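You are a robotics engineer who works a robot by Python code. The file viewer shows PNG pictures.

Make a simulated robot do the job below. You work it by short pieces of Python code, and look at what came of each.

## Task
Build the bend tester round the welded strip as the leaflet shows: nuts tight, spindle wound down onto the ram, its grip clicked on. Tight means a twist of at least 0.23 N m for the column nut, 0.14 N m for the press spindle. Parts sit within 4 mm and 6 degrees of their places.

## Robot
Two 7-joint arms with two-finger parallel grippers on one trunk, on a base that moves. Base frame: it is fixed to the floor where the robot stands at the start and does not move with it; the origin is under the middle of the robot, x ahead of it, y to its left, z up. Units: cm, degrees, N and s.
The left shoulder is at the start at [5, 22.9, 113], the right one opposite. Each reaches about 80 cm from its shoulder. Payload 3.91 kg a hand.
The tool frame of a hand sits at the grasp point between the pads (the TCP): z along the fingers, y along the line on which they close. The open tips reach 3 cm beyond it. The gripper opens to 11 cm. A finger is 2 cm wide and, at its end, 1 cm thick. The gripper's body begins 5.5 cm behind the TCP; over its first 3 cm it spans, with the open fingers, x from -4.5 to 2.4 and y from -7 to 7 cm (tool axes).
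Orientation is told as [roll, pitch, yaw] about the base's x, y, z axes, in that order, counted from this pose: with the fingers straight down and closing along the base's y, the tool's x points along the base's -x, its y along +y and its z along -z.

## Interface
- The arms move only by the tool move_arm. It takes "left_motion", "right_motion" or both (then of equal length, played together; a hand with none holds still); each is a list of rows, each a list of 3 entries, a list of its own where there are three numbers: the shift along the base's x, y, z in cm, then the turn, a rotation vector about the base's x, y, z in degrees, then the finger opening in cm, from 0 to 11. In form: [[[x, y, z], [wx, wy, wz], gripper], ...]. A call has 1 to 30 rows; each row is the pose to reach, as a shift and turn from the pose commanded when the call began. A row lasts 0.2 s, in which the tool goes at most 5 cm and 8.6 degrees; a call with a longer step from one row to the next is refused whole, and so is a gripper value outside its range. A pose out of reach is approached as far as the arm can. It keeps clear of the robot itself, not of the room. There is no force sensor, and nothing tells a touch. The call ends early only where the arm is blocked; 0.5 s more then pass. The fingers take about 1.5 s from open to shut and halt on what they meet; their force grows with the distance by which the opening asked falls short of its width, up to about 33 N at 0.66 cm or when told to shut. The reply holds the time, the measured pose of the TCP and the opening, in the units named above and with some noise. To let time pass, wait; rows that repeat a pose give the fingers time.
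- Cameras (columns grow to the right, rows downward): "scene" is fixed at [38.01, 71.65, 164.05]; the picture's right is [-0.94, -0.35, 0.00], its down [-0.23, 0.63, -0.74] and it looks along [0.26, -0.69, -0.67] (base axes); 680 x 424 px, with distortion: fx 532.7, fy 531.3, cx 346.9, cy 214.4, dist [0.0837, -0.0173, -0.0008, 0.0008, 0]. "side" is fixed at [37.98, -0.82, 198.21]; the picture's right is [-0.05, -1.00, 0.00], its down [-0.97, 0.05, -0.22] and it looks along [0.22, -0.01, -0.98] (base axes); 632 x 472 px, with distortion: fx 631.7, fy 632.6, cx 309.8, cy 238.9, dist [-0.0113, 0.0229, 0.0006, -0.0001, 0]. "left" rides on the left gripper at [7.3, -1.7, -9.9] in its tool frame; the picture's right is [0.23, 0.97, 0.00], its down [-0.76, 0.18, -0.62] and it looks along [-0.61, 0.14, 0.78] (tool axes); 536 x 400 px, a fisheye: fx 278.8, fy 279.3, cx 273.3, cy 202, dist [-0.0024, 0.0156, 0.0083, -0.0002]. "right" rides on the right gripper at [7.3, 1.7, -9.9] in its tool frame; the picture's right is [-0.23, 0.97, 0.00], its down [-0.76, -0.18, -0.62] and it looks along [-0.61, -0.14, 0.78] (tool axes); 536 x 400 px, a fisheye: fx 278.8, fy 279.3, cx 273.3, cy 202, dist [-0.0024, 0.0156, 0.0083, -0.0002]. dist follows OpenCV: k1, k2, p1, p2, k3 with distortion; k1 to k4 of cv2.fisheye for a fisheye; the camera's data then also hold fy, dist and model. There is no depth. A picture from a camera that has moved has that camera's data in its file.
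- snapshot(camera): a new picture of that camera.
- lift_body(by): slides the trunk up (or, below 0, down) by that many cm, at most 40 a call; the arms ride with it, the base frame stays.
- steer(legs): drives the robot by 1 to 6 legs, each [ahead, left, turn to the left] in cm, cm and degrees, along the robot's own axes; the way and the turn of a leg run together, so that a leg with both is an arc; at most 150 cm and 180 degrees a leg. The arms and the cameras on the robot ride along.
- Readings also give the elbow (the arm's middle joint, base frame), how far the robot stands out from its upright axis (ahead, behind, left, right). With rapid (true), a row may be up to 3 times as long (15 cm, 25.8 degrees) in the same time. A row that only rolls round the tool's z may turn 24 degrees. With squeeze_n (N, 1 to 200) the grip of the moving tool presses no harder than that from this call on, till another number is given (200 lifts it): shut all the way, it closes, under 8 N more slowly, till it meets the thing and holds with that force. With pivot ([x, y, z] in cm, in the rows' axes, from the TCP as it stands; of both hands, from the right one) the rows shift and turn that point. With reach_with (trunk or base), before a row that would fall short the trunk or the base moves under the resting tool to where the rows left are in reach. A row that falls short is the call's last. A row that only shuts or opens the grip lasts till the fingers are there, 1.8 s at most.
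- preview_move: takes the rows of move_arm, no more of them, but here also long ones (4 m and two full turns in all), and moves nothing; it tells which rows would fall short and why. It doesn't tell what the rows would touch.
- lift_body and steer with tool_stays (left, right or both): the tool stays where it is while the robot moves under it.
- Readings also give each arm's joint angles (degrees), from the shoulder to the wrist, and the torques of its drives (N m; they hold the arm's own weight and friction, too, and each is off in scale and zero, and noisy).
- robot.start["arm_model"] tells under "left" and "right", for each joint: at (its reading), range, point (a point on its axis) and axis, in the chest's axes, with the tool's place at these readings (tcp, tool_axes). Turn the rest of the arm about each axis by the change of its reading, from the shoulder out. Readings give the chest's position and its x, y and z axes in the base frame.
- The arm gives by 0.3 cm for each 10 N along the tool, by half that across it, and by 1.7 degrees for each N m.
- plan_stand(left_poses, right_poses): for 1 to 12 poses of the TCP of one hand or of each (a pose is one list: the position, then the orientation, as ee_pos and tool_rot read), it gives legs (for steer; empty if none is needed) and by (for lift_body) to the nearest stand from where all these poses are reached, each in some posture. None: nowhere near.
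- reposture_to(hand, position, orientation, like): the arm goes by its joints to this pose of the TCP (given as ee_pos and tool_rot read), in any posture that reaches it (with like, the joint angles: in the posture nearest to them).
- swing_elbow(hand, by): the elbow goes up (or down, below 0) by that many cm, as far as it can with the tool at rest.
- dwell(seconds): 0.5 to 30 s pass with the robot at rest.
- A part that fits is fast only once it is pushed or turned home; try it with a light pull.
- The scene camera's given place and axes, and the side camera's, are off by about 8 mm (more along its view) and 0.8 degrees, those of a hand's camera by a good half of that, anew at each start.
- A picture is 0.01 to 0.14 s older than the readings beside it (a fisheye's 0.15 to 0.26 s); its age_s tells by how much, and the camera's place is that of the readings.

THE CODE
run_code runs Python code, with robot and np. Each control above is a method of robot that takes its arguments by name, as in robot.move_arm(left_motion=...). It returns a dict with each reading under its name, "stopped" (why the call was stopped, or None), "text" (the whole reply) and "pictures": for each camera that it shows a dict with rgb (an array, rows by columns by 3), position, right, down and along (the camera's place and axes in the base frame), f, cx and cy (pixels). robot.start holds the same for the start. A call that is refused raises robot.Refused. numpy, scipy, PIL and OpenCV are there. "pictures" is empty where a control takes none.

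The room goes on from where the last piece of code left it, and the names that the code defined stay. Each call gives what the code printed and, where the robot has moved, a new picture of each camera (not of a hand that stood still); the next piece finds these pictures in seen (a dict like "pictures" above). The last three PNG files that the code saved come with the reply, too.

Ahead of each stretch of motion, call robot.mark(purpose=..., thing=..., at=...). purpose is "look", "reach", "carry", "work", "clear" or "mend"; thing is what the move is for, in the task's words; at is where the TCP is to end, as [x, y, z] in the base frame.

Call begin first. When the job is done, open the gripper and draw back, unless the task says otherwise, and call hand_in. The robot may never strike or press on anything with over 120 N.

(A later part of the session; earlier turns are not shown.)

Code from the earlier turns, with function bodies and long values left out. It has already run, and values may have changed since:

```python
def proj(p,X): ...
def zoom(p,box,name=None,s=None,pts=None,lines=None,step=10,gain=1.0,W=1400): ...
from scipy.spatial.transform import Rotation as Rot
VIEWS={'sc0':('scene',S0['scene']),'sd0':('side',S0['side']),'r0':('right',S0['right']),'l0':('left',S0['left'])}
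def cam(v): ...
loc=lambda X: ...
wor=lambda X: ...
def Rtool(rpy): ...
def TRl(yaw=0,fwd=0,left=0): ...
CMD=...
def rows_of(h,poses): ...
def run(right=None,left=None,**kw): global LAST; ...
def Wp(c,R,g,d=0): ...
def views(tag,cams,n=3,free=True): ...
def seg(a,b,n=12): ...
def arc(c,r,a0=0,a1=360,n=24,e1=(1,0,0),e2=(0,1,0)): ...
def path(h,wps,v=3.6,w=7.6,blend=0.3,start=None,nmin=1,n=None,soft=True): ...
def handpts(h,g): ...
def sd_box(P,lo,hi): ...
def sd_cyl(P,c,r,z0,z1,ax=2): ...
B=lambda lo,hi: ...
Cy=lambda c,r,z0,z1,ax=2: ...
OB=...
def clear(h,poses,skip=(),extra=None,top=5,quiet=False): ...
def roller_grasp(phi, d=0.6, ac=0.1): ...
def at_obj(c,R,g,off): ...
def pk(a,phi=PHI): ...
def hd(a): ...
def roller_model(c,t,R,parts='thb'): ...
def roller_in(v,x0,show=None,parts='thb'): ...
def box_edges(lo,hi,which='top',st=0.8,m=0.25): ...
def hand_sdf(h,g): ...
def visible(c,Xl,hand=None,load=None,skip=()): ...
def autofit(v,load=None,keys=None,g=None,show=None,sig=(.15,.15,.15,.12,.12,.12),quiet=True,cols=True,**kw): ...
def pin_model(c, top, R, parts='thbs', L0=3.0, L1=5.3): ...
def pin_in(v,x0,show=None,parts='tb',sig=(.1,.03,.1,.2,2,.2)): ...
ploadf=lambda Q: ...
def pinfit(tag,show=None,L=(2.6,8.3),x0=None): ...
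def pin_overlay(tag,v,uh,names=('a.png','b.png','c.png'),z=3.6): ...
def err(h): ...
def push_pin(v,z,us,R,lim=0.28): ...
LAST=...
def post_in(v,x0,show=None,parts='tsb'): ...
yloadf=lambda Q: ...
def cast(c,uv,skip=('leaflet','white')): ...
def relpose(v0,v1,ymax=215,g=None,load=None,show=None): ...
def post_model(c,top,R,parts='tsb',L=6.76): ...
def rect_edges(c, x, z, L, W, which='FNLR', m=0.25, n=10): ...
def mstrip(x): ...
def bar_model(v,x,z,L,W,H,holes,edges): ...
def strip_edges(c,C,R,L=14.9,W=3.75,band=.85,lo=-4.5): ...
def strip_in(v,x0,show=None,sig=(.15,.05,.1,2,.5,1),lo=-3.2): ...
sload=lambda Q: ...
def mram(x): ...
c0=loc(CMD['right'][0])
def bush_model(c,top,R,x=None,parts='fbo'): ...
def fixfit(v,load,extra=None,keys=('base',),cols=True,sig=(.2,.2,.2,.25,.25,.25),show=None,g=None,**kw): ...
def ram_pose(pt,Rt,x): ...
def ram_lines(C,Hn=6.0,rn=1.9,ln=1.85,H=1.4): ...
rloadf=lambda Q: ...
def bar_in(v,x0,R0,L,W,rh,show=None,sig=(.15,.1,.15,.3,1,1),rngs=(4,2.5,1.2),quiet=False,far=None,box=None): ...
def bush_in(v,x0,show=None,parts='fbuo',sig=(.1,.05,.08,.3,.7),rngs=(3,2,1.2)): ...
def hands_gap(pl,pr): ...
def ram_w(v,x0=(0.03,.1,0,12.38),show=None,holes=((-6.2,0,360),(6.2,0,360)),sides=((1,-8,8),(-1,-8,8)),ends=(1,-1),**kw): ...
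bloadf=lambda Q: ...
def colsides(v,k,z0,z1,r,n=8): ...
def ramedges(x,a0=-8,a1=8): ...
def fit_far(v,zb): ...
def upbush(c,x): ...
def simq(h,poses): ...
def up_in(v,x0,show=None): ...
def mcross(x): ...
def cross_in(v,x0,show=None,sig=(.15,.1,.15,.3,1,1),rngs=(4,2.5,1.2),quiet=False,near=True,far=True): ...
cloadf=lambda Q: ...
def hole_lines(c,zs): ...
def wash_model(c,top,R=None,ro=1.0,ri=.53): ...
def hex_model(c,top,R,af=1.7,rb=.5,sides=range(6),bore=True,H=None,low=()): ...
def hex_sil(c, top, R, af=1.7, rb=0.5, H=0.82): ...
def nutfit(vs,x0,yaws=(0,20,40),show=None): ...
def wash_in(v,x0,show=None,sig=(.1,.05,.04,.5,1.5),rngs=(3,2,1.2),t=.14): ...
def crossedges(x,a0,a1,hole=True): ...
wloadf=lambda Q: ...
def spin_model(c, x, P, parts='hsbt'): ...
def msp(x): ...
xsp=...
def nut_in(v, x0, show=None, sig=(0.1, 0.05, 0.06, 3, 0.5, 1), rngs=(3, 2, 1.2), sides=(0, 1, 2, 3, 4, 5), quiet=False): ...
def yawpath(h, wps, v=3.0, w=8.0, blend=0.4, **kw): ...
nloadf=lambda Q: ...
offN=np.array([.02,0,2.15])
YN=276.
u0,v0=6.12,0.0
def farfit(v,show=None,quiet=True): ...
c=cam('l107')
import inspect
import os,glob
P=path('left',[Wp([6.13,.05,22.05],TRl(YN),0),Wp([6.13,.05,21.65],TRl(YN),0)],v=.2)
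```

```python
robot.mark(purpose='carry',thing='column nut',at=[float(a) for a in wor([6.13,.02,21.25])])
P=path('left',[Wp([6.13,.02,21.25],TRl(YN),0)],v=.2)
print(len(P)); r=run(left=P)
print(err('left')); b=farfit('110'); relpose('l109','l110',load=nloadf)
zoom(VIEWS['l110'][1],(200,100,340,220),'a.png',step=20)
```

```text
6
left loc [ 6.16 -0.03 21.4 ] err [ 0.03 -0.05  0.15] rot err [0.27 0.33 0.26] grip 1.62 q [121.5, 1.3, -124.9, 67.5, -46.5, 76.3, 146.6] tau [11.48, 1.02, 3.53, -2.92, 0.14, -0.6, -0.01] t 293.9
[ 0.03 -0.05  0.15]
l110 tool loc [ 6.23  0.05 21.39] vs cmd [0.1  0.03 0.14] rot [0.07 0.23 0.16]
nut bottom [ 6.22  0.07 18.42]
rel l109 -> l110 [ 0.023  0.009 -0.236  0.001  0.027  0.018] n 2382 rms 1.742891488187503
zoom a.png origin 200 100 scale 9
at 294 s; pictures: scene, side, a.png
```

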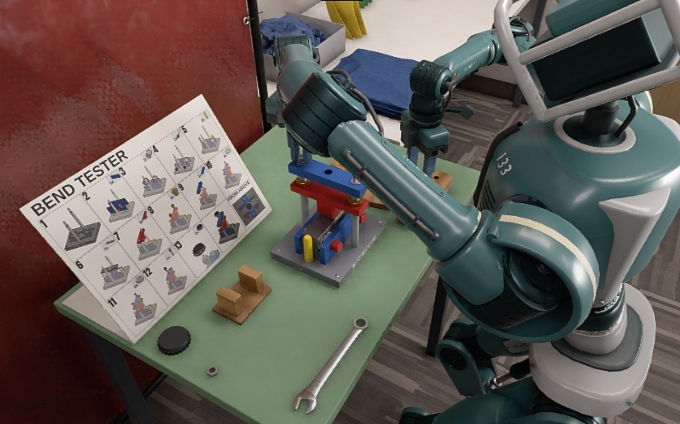

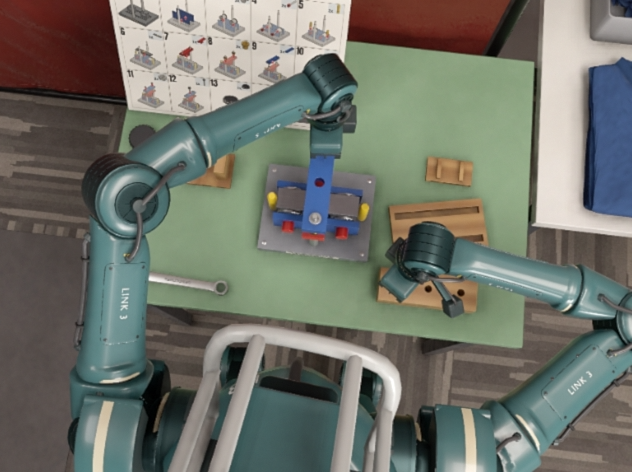

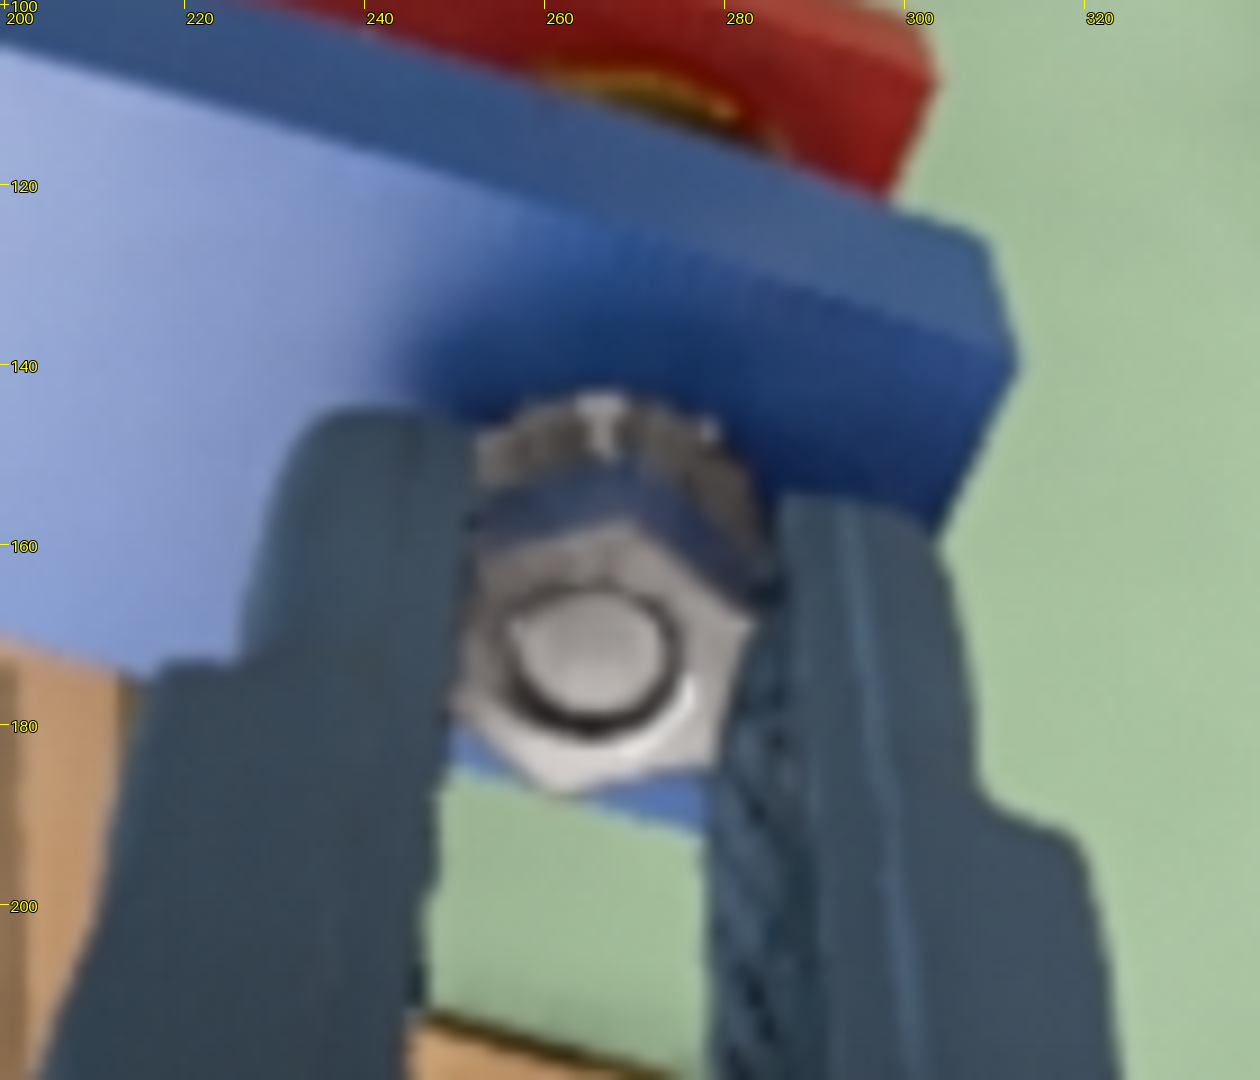

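```python
def rollprof(A,w=23.0,head=(.4,.8),tail=(.7,.3,.08)):
    N=3
    def prof(N):
        sp=np.ones(N)
        for i,a in enumerate(head[:N]): sp[i]=min(sp[i],a)
        for i,a in enumerate(tail[::-1][:N]): sp[N-1-i]=min(sp[N-1-i],a)
        return sp
    while prof(N).sum()*w<abs(A): N+=1
    sp=prof(N); return np.cumsum(sp)/sp.sum()
def roll(c0,c1,y0,y1,g,w=23.0,**kw):
    s=rollprof(y1-y0,w,**kw); c0=np.array(c0,float); c1=np.array(c1,float)
    return [Wp(c0+t*(c1-c0),TRl(y0+t*(y1-y0)),g) for t in s]
P=roll([6.13,.02,21.25],[6.13,.04,21.13],276,-24,0,w=20)
print(len(P)); simq('left',P); clear('left',P,skip=('cross','colF'))
robot.mark(purpose='work',thing='column nut',at=[float(a) for a in P[-1][0]])
r=run(left=P)
print(err('left'),r["left joints allow a turn about the tool's z of"])
views('111',['left'],free=False)
zoom(VIEWS['l111'][1],(200,100,340,220),'a.png',step=20)
```

```text
18
0 [ 118.    4. -119.   68.  -53.   79.  142.] 0.0 27
4 [ 108.    7. -102.   68.  -69.   88.   72.] 0.0 27
8 [106.   8. -98.  68. -73.  90.  -6.] 0.0 25
12 [106.   8. -98.  68. -73.  91. -84.] 0.0 24
16 [ 105.    8.  -96.   68.  -75.   92. -143.] 0.0 23
17 [ 105.    8.  -96.   68.  -75.   92. -144.] 0.0 23
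clearance ['finger-studF -0.42 @0', 'finger-bushF 4.95 @17', 'finger-ram 5.87 @17', 'finger-nose 7.83 @12', 'body-studF 7.83 @17']
left loc [ 6.16 -0.05 21.25] err [ 0.03 -0.09  0.12] rot err [-0.08 -0.18  0.26] grip 1.62 q [104.2, 8.1, -94.7, 68.4, -76.0, 92.6, -143.8] tau [11.06, -0.39, 4.74, 0.02, 0.55, -0.12, -0.06] t 297.8
[ 0.03 -0.09  0.12] [20.0, -330.0]
zoom a.png origin 200 100 scale 9
at 298 s; pictures: scene, left, side, a.png
```

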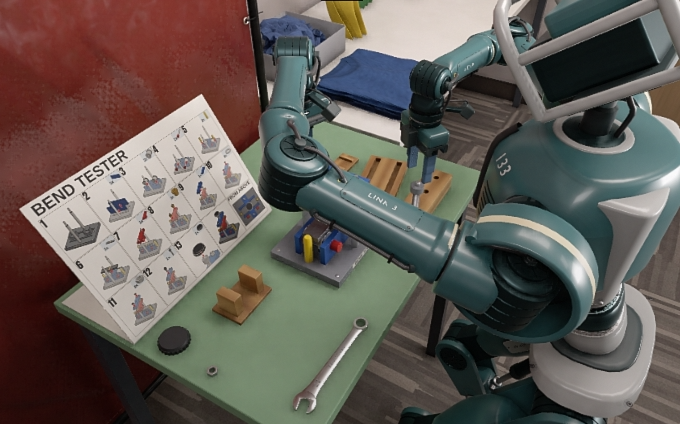

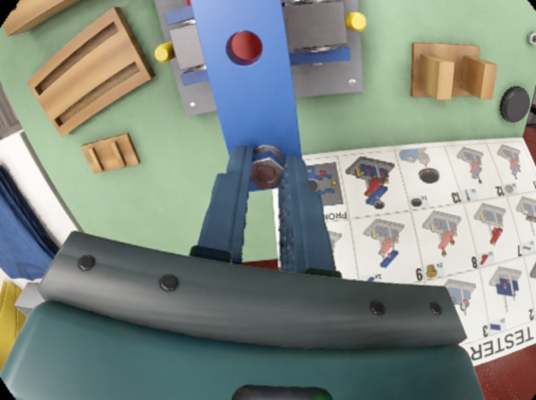

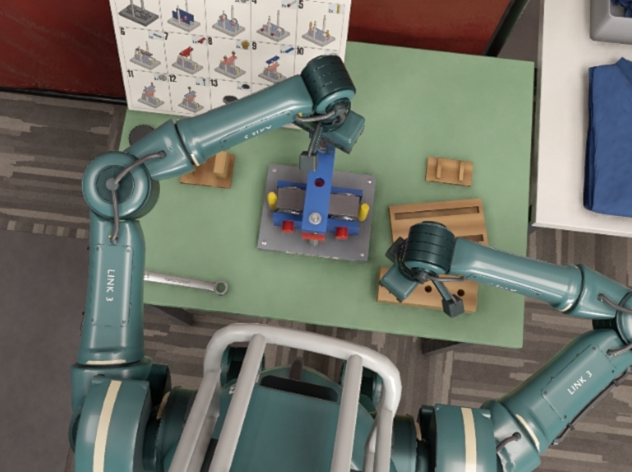

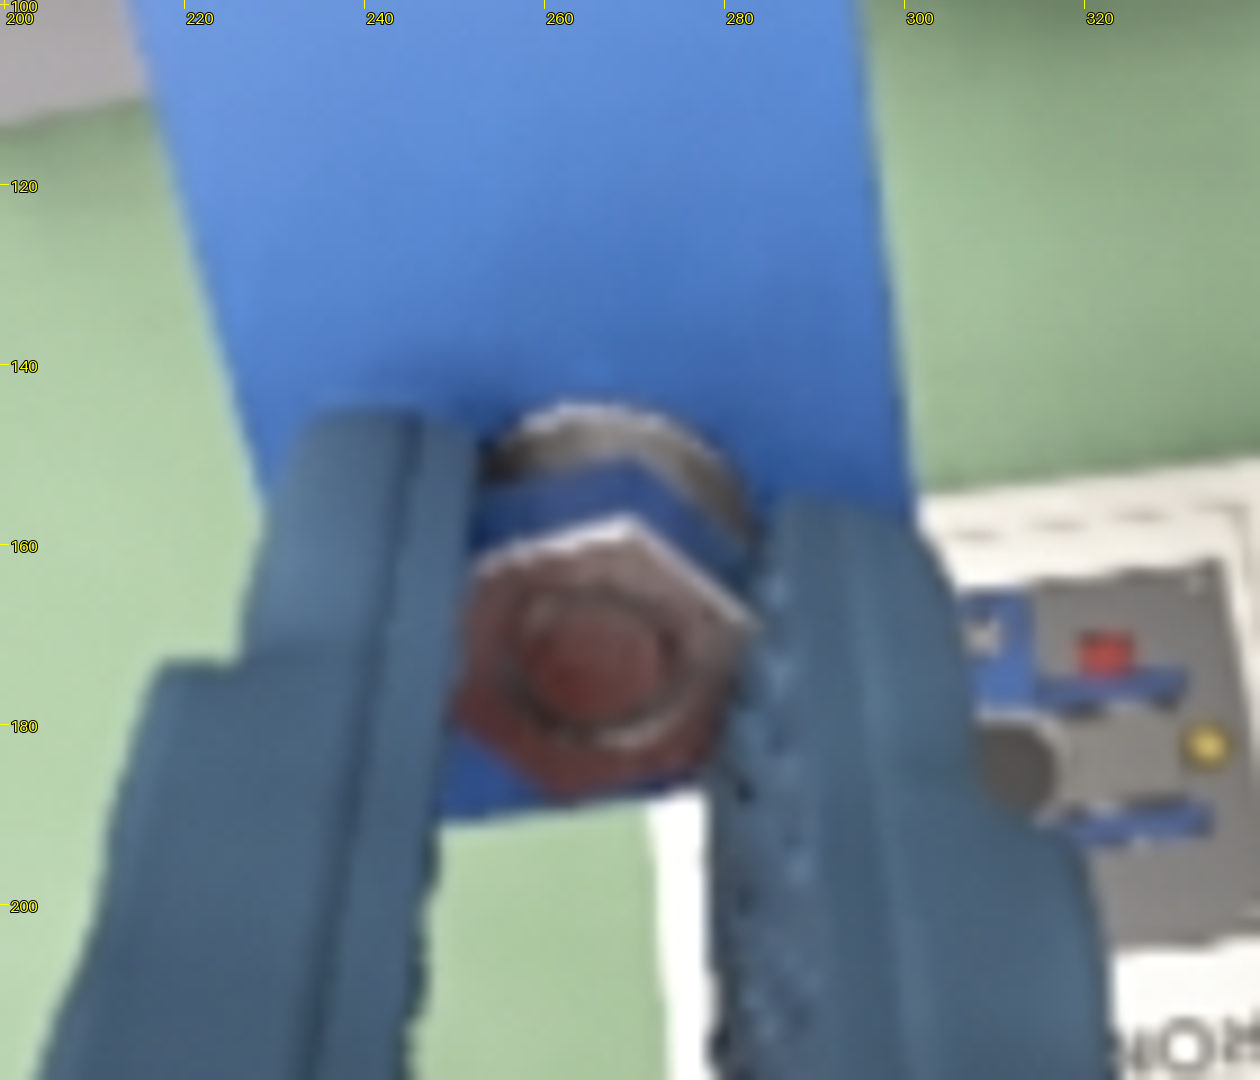

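```python
def regrip(h,c,y1,y0,go=2.7,c0=None):
    c0=loc(CMD[h][0]) if c0 is None else c0
    P=[(CMD[h][0],CMD[h][1],go)]+roll(c0,c,y1,y0,go,w=23.5,head=(.5,),tail=(.6,.15))
    return P
P=regrip('left',[6.13,.04,21.25],-24,276)
robot.mark(purpose='work',thing='column nut',at=[float(a) for a in P[-1][0]])
r=run(left=P)
print(err('left')); b=farfit('112')
zoom(VIEWS['l112'][1],(200,100,340,220),'a.png',step=20)
x=nut_in('l112',list(offN)+[0,0,0],sig=(.1,.1,.06,5,.5,1),show=['b.png'])
```

```text
left loc [ 6.27 -0.09 21.18] err [ 0.14 -0.13 -0.07] rot err [0.08 0.21 0.16] grip 2.71 q [121.5, 1.4, -124.7, 67.7, -46.8, 76.2, 146.7] tau [12.64, 1.21, 3.85, -3.62, 0.09, 0.02, -0.06] t 301.6
[ 0.14 -0.13 -0.07]
l112 tool loc [ 6.22 -0.04 21.24] vs cmd [ 0.09 -0.08 -0.01] rot [ 0.07  0.08 -0.6 ]
nut bottom [ 6.21 -0.01 18.27]
zoom a.png origin 200 100 scale 9
fit [ 0.032 -0.055  2.136 -1.537 -0.397  9.066] +- [0.029 0.008 0.047 1.481 0.698 1.258]
 edges [(4, 0.35), (4, -0.1), (4, 0.06), (4, -0.11), (4, -0.71), (4, 0.05), (12, -0.06)]
zoom None origin 233 135 scale 14
at 302 s; pictures: scene, left, side, a.png, b.png
```

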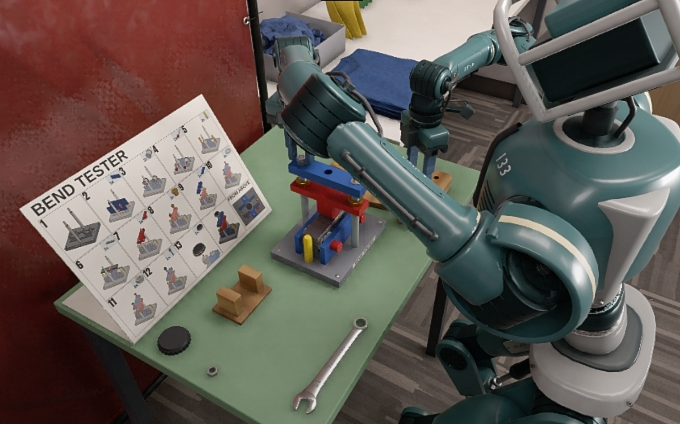

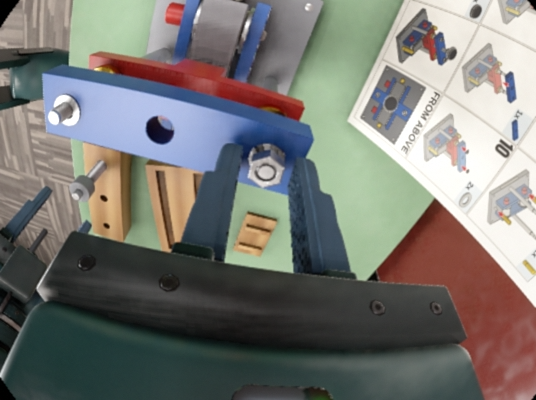

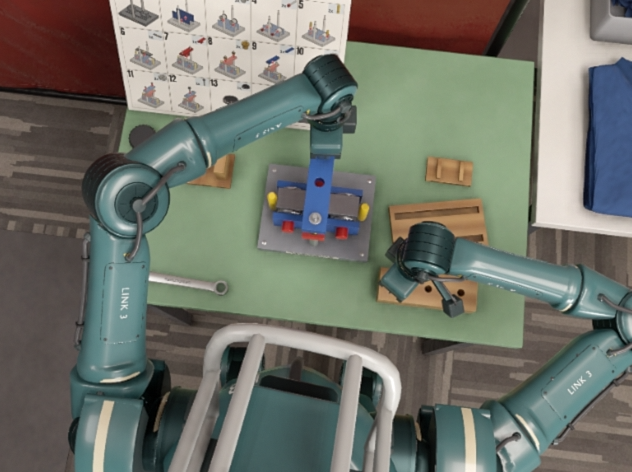

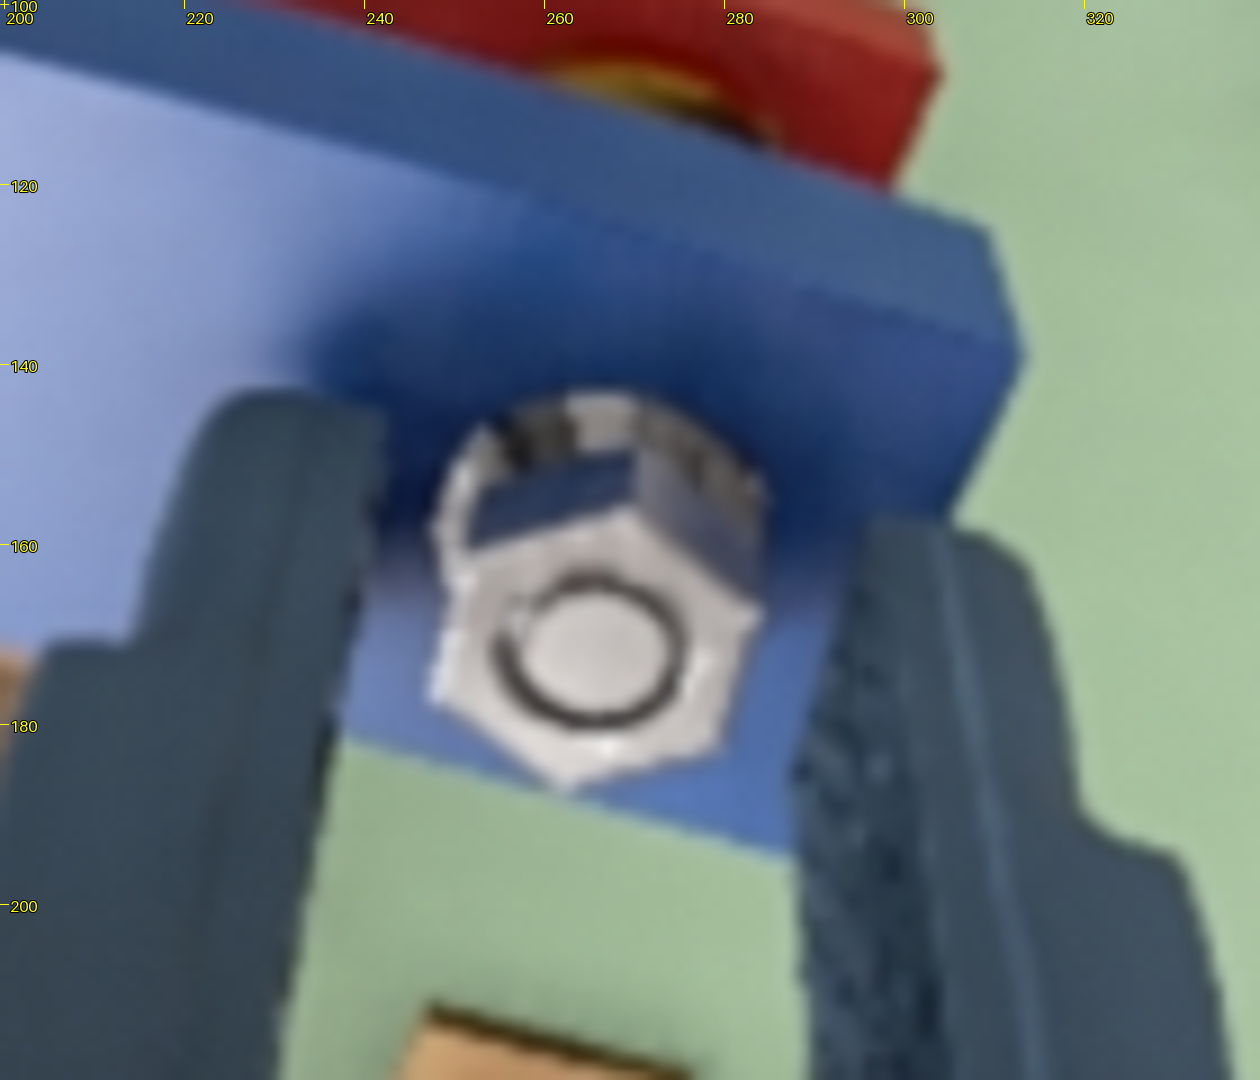

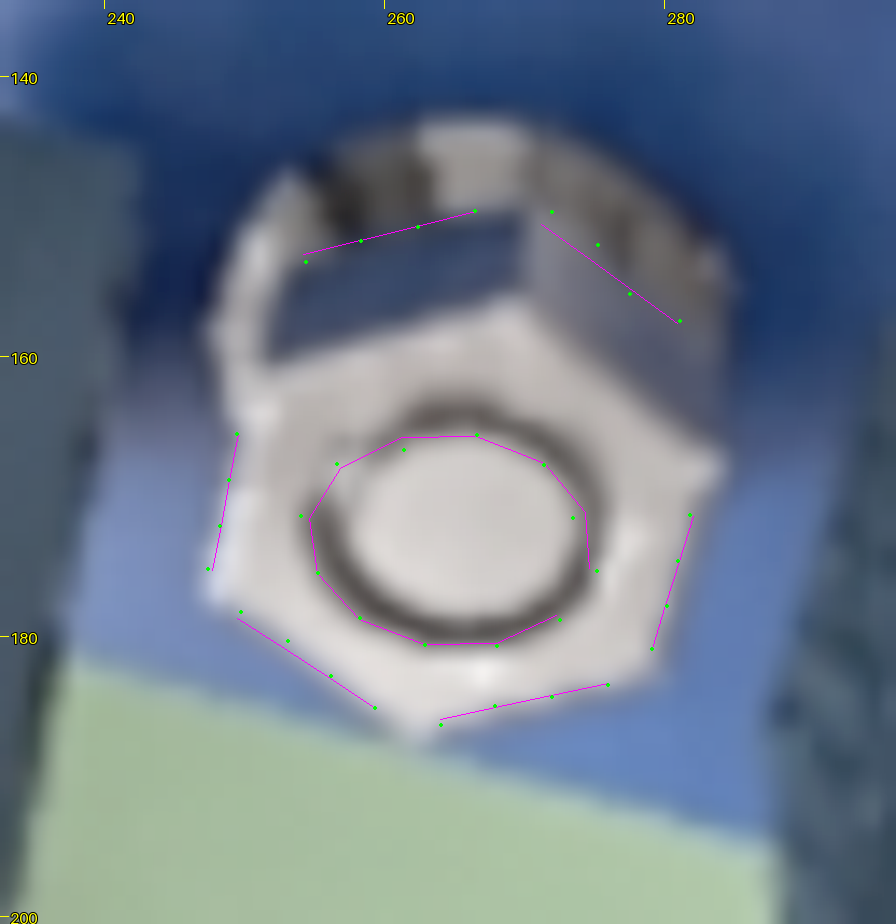

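```python
zc=21.25
for k in range(3):
    P=[(CMD['left'][0],CMD['left'][1],0)]+roll([6.13,.04,zc],[6.13,.06,zc-.15],276,-24,0,w=23.5,head=(.5,),tail=(.6,.15))
    robot.mark(purpose='work',thing='column nut',at=[float(a) for a in P[-1][0]])
    r=run(left=P); e=err('left'); re=np.degrees(Rot.from_matrix(Rtool(r['left_tool_rot'])@CMD['left'][1].T).as_rotvec())[2]
    print('stroke',k,e,re)
    if r['stopped'] or abs(re)>.9 or abs(r['left_joint torques'][6])>.2 or r['left_grip_width']>1.7: break
    zc-=.13
    r=run(left=regrip('left',[6.13,.06,zc],-24,276))
    b=farfit('113_%d'%k)
    x=nut_in('l113_%d'%k,list(offN)+[0,0,0],sig=(.02,.1,.1,5,.5,1))
zoom(VIEWS['l113_%d'%k][1],(200,100,340,220),'a.png',step=20)
```

```text
left loc [ 6.36 -0.01 21.17] err [ 0.23 -0.07  0.07] rot err [-0.3  -0.19  0.06] grip 1.61 q [103.8, 8.1, -94.0, 68.3, -76.6, 92.9, -143.9] tau [12.07, -0.74, 5.43, -0.12, 0.58, 0.01, -0.06] t 305.6
stroke 0 [ 0.23 -0.07  0.07] 0.05513598587234123
left loc [ 6.22 -0.09 21.02] err [ 0.09 -0.15 -0.1 ] rot err [-0.02  0.2   0.16] grip 2.73 q [120.3, 2.2, -123.0, 68.1, -48.9, 76.6, 147.8] tau [13.19, 1.75, 4.12, -3.11, 0.04, -0.06, -0.05] t 309.5
l113_0 tool loc [ 6.21  0.   21.08] vs cmd [ 0.08 -0.06 -0.04] rot [-0.02  0.18 -0.06]
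nut bottom [ 6.2   0.02 18.11]
fit [ 0.015 -0.01   2.157  0.597 -0.025  0.96 ] +- [0.019 0.01  0.038 1.498 0.49  1.664]
 edges [(4, 0.31), (4, 0.34), (4, 0.29), (4, -0.45), (4, -0.39), (4, 0.33), (12, -0.49)]
left loc [ 6.16  0.02 20.97] err [ 0.03 -0.04 -0.  ] rot err [-0.17 -0.14  0.16] grip 1.6 q [103.3, 8.1, -93.6, 68.4, -77.2, 93.0, -143.7] tau [12.2, -1.34, 5.21, -0.36, 0.53, 0.19, -0.05] t 313.2
stroke 1 [ 0.03 -0.04 -0.  ] 0.15548503783139034
left loc [ 6.12  0.01 20.92] err [-0.01 -0.05 -0.07] rot err [-0.13  0.29  0.26] grip 2.71 q [120.0, 2.4, -122.5, 68.0, -49.3, 77.0, 147.9] tau [13.56, 1.11, 3.94, -2.95, 0.14, -0.09, 0.01] t 317.0
l113_1 tool loc [ 6.2   0.01 20.89] vs cmd [ 0.07 -0.05 -0.1 ] rot [-0.03  0.21 -1.33]
nut bottom [ 6.18  0.03 17.92]
fit [ 0.022 -0.014  2.137 -0.456 -0.105 -0.42 ] +- [0.018 0.01  0.031 1.414 0.505 0.974]
 edges [(4, 0.02), (4, -0.08), (4, 0.31), (4, -0.72), (4, -0.39), (4, 0.18), (11, -0.36)]
left loc [ 6.22 -0.07 20.81] err [ 0.09 -0.13 -0.03] rot err [-0.26 -0.1   0.16] grip 1.59 q [102.5, 8.2, -93.1, 68.5, -77.9, 93.1, -143.7] tau [13.27, -0.52, 5.35, -0.94, 0.16, -0.15, -0.08] t 320.8
stroke 2 [ 0.09 -0.13 -0.03] 0.15531038636487599
left loc [ 6.17 -0.12 20.7 ] err [ 0.04 -0.18 -0.16] rot err [-0.12  0.19  0.06] grip 2.72 q [119.4, 2.7, -121.6, 68.3, -50.5, 77.0, 148.3] tau [13.46, 0.99, 4.21, -3.22, 0.16, -0.04, 0.0] t 324.6
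l113_2 tool loc [ 6.2   0.01 20.77] vs cmd [ 0.07 -0.05 -0.09] rot [-0.1   0.04 -1.92]
nut bottom [ 6.2   0.02 17.8 ]
fit [ 0.014 -0.021  2.147 -1.613  0.087  0.317] +- [0.019 0.01  0.032 1.589 0.494 0.941]
 edges [(4, -0.07), (4, 0.08), (4, 0.54), (4, -0.82), (4, -0.23), (4, 0.16), (10, 0.13)]
zoom a.png origin 200 100 scale 9
at 325 s; pictures: scene, left, side, a.png
```

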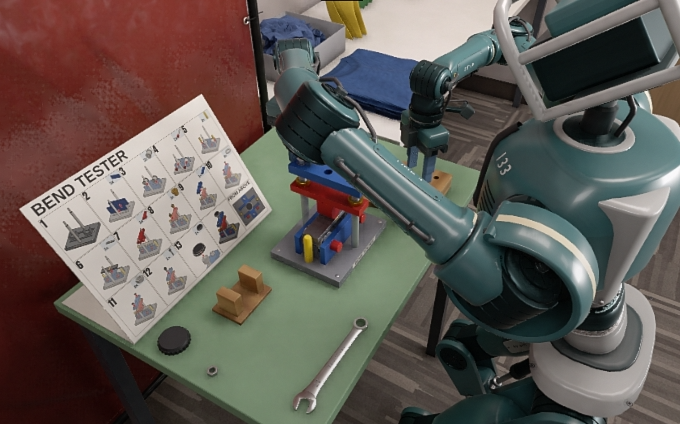

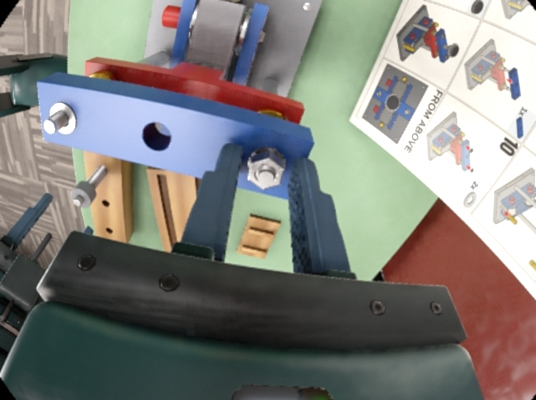

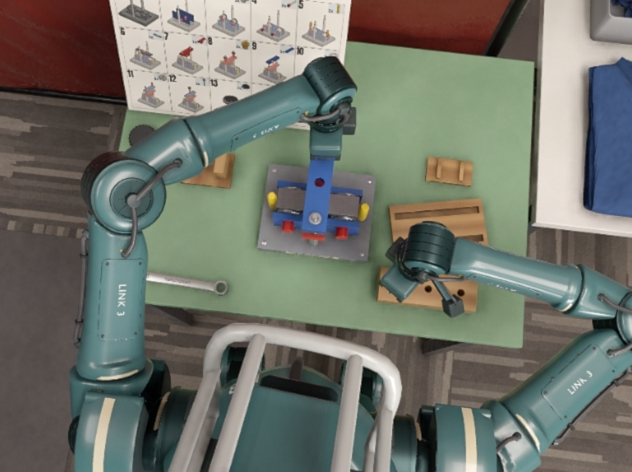

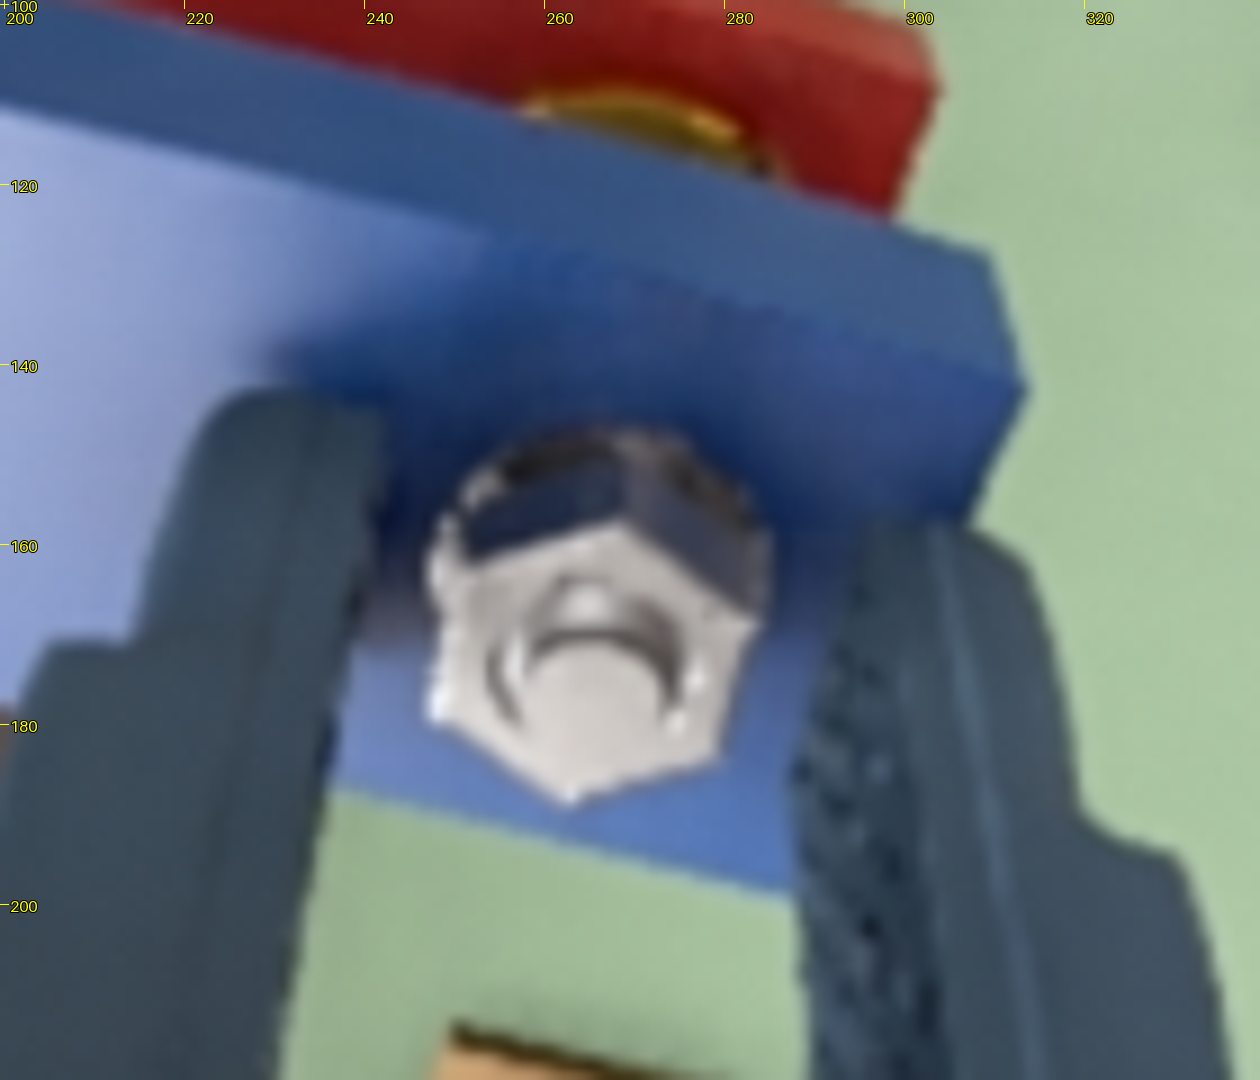

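```python
def rerr(h): return np.degrees(Rot.from_matrix(Rtool(LAST[h+'_tool_rot'])@CMD[h][1].T).as_rotvec())[2]
def quiet_run(**kw):
    import io,contextlib
    with contextlib.redirect_stdout(io.StringIO()): r=run(**kw)
    if r['stopped']: print('STOPPED',r['stopped'])
    return r
s=robot.snapshot(camera='left'); print(s.keys())
yl=276; zc=20.86
robot.mark(purpose='work',thing='column nut',at=[float(a) for a in wor([6.13,.06,20.8])])
first=True
while yl>-20:
    P=([(CMD['left'][0],CMD['left'][1],0)] if first else [])+[Wp([6.13,.06,zc-.007],TRl(yl-12),0),Wp([6.13,.06,zc-.012],TRl(yl-24),0)]
    first=False; yl-=24; zc-=.012
    r=quiet_run(left=P); t7=r['left_joint torques'][6]
    print(yl,'rerr %.2f'%rerr('left'),'t7',t7,'g',r['left_grip_width'],'q7',r['left_joint angles'][6],err('left'))
    if r['stopped'] or t7<-.19 or rerr('left')>.6 or r['left_grip_width']>1.68: break
views('114',['left'],free=False)
zoom(VIEWS['l114'][1],(200,100,340,220),'a.png',step=20)
```

```text
dict_keys(['stopped', 'text', 'taken', 'pictures'])
252 rerr -0.04 t7 -0.04 g 1.6 q7 125.2 [ 0.02 -0.18 -0.15]
228 rerr -0.14 t7 -0.06 g 1.6 q7 102.6 [-0.   -0.16 -0.15]
204 rerr -0.04 t7 -0.08 g 1.6 q7 79.8 [-0.02 -0.14 -0.15]
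180 rerr -0.34 t7 -0.07 g 1.6 q7 56.5 [-0.04  0.01  0.  ]
156 rerr -0.34 t7 -0.06 g 1.6 q7 33.4 [-0.04  0.03  0.02]
132 rerr 0.16 t7 -0.07 g 1.6 q7 10.1 [-0.02  0.05  0.03]
108 rerr -0.14 t7 -0.09 g 1.6 q7 -13.5 [-0.    0.07  0.04]
84 rerr 0.16 t7 -0.08 g 1.6 q7 -36.9 [ 0.13 -0.05 -0.01]
60 rerr 0.16 t7 -0.09 g 1.6 q7 -60.4 [ 0.15 -0.07  0.  ]
36 rerr 0.06 t7 -0.21 g 1.6 q7 -84.1 [ 0.16 -0.07  0.02]
zoom a.png origin 200 100 scale 9
at 333 s; pictures: scene, left, side, a.png
```

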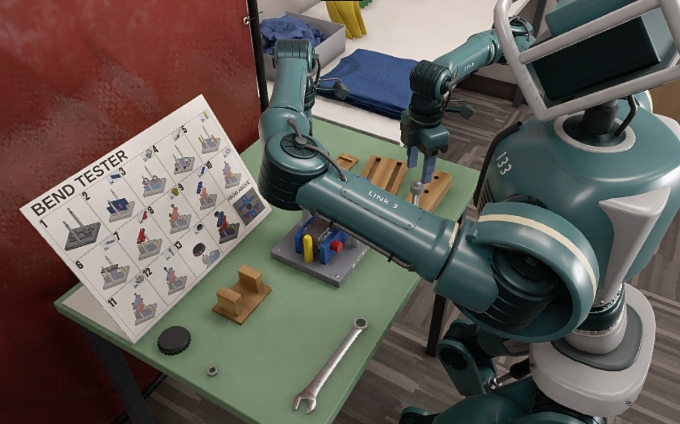

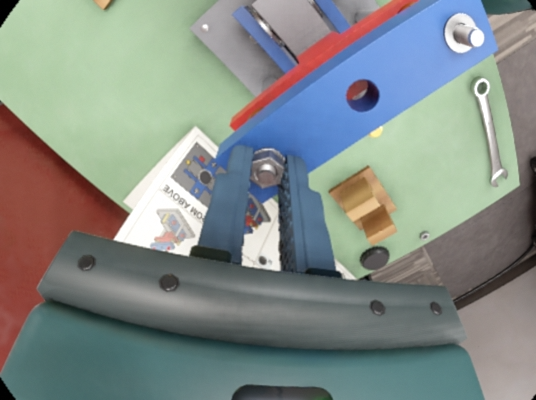

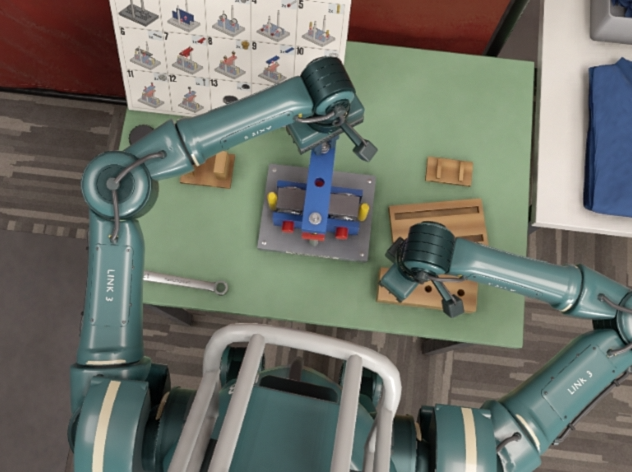

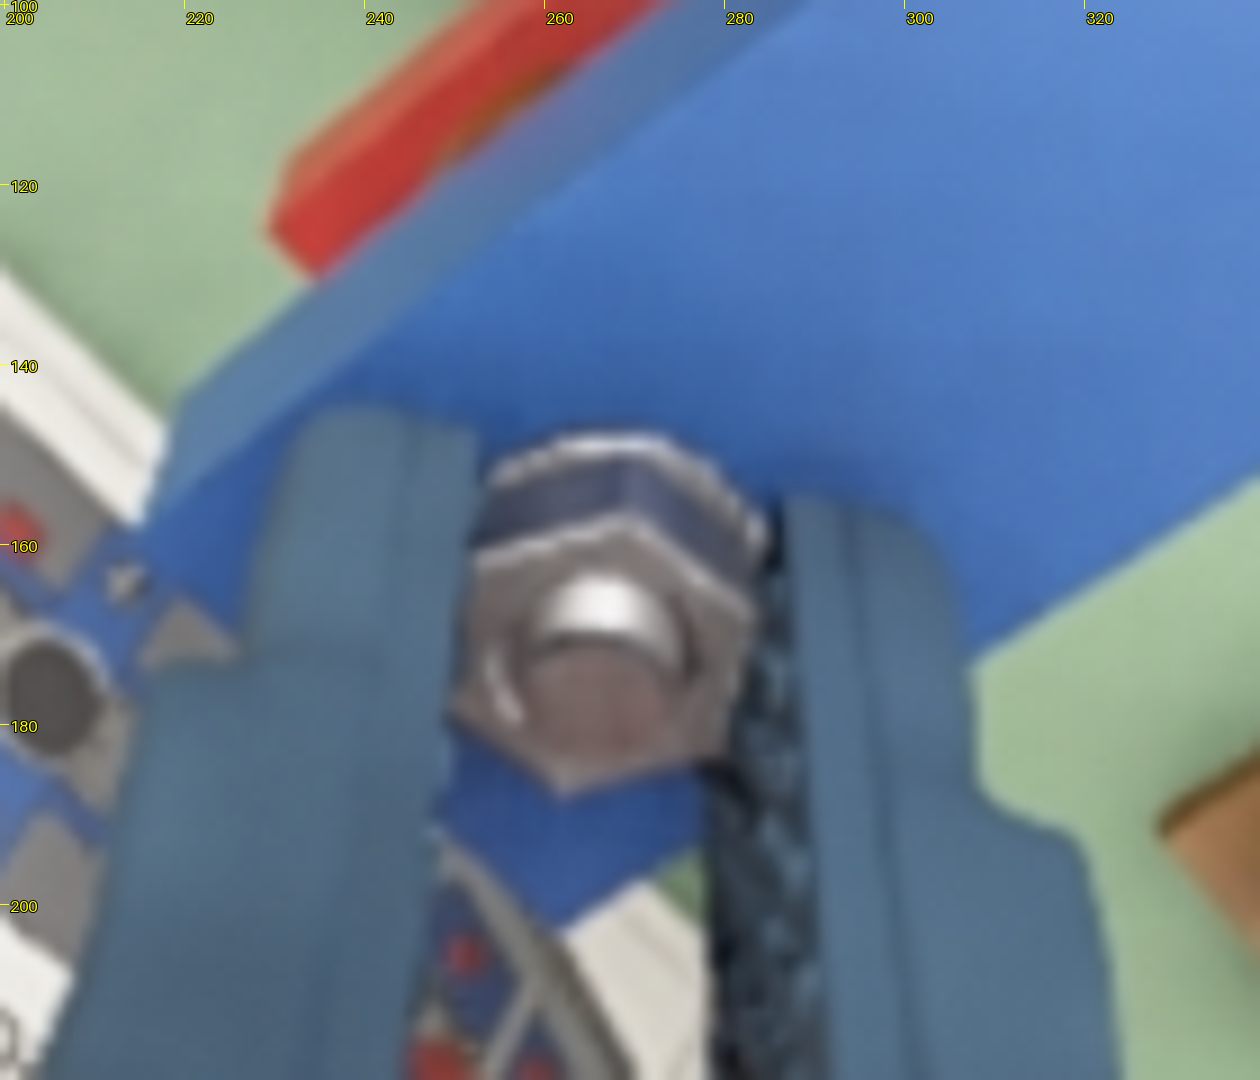

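```python
for i in range(5):
    P=[Wp([6.13,.06,zc],TRl(yl-5),0),Wp([6.13,.06,zc],TRl(yl-10),0)]; yl-=10
    r=quiet_run(left=P); t7=r['left_joint torques'][6]
    print(yl,'rerr %.2f'%rerr('left'),'t7',t7,'g',r['left_grip_width'],'q7',r['left_joint angles'][6],err('left'))
    if r['stopped'] or t7<-.42 or r['left_grip_width']>1.68: break
views('115',['left'],free=False)
zoom(VIEWS['l115'][1],(200,100,340,220),'a.png',step=20)
```

```text
26 rerr 0.36 t7 -0.25 g 1.6 q7 -94.0 [ 0.17 -0.08  0.01]
16 rerr 0.66 t7 -0.31 g 1.6 q7 -103.6 [ 0.17 -0.09  0.01]
6 rerr 0.66 t7 -0.36 g 1.61 q7 -113.2 [0.16 0.05 0.03]
-4 rerr 0.76 t7 -0.46 g 1.73 q7 -122.9 [-0.05 -0.06  0.07]
zoom a.png origin 200 100 scale 9
at 335 s; pictures: scene, left, side, a.png
```

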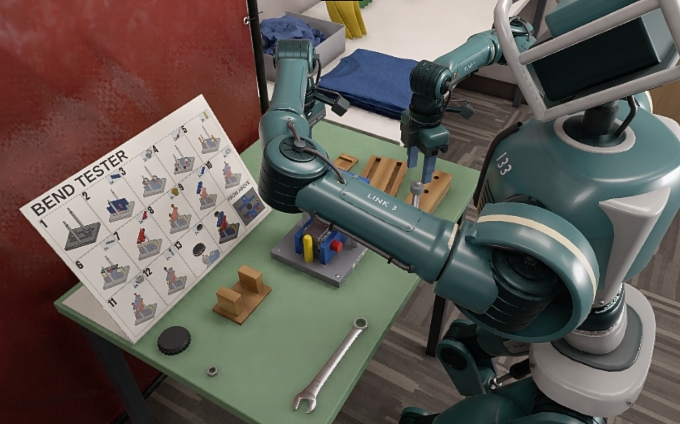

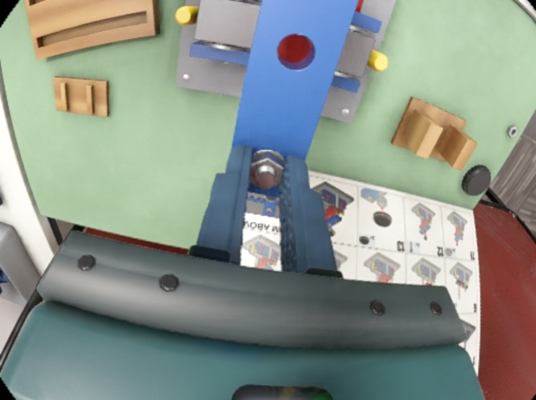

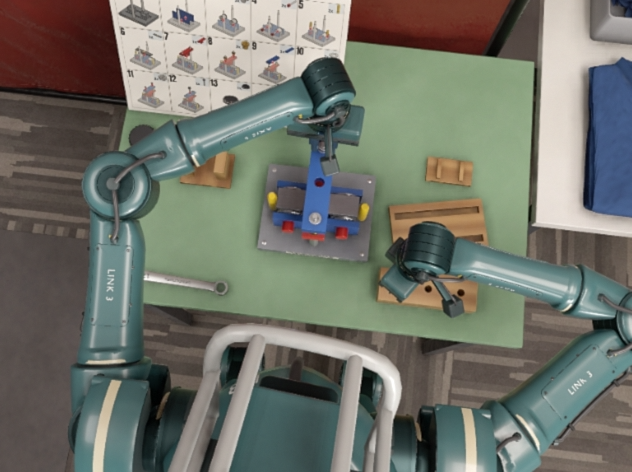

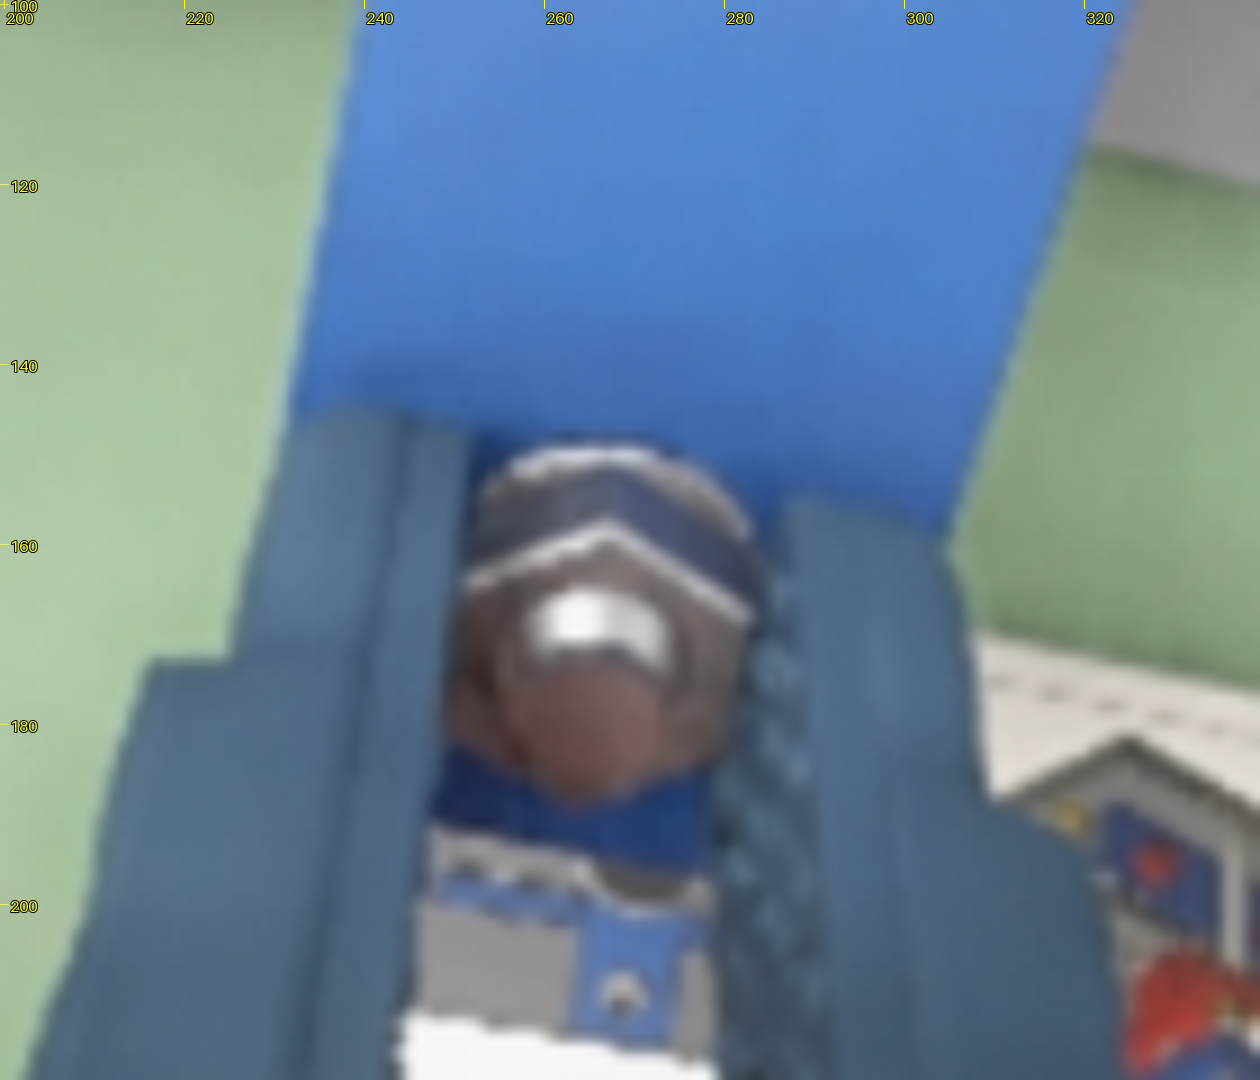

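```python
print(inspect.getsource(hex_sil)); print(nutL)
c0=loc(CMD['left'][0]); print(c0,yl)
P=[(CMD['left'][0],CMD['left'][1],2.8)]+path('left',[Wp(c0+[0,0,3.6],TRl(-4),2.8),Wp([4.5,14,24.0],TRl(42),2.8),Wp([1.5,33,13],TRl(105),2.8),Wp([1.0,37.71,4.2],TRl(128),2.8)],v=3.8,w=8,blend=.45,start=(CMD['left'][0],CMD['left'][1],2.8))
print(len(P)); simq('left',P); clear('left',P[3:],top=8)
print(robot.preview_move(left_motion=rows_of('left',P))['text'])
print(OB.keys())
```

```text
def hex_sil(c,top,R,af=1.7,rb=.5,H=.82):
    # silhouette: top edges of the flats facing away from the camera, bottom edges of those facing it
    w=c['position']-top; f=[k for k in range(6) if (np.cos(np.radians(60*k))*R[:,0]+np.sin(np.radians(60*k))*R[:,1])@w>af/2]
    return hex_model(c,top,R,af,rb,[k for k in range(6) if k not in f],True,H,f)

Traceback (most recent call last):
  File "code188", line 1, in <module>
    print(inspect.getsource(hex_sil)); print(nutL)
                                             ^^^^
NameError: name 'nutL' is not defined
at 335 s; pictures: none, as the robot has not moved
```

```python
c0=loc(CMD['left'][0]); print(c0,yl)
P=[(CMD['left'][0],CMD['left'][1],2.8)]+path('left',[Wp(c0+[0,0,3.6],TRl(-4),2.8),Wp([4.5,14,24.0],TRl(42),2.8),Wp([1.5,33,13],TRl(105),2.8),Wp([1.0,37.71,4.2],TRl(128),2.8)],v=3.8,w=8,blend=.45,start=(CMD['left'][0],CMD['left'][1],2.8))
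print(len(P)); simq('left',P); clear('left',P[3:],top=8)
print(robot.preview_move(left_motion=rows_of('left',P))['text'])
print(OB.keys())
print([np.round(loc(p[0]),1).tolist() for p in P[:8]])
```

```text
[ 6.13  0.06 20.74] -4
23
0 [ 104.    8.  -96.   69.  -75.   91. -124.] 0.0 24
4 [ 111.   16. -100.   75.  -70.   92. -110.] 0.0 23
8 [ 113.   31. -103.   87.  -70.   90.  -84.] 0.0 25
12 [ 109.   47. -104.   96.  -78.   89.  -60.] 0.0 26
16 [  99.   61. -101.   97.  -86.   86.  -39.] 0.0 29
20 [ 84.  65. -96.  93. -93.  79. -24.] 0.0 36
22 [ 82.  65. -93.  93. -94.  80. -24.] 0.0 35
clearance ['finger-studF 2.40 @0', 'finger-table 3.12 @19', 'finger-cross 3.77 @1', 'finger-grip 5.21 @19', 'finger-colF 5.80 @0', 'finger-stand 7.47 @14', 'finger-bushF 8.10 @0', 'finger-ram 8.97 @1']
every row is in reach
dict_keys(['table', 'white', 'base', 'plF', 'plN', 'block', 'rack', 'wrack', 'colF', 'studF', 'colN', 'studN', 'wall0', 'wall1', 'wall2', 'wall3', 'spin', 'grip', 'leaflet', 'rolL', 'rolLf', 'rolLn', 'rolR', 'rolRf', 'rolRn', 'pinL', 'pinR', 'postR', 'postL', 'strip', 'stand', 'ram', 'nose', 'bushN', 'bushF', 'cross'])
[[6.1, 0.1, 20.7], [6.1, 0.1, 22.0], [6.1, 0.5, 24.1], [5.8, 2.7, 24.3], [5.6, 5.0, 24.2], [5.3, 7.3, 24.2], [5.0, 9.7, 24.1], [4.7, 12.0, 23.8]]
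at 335 s; pictures: scene, side
```

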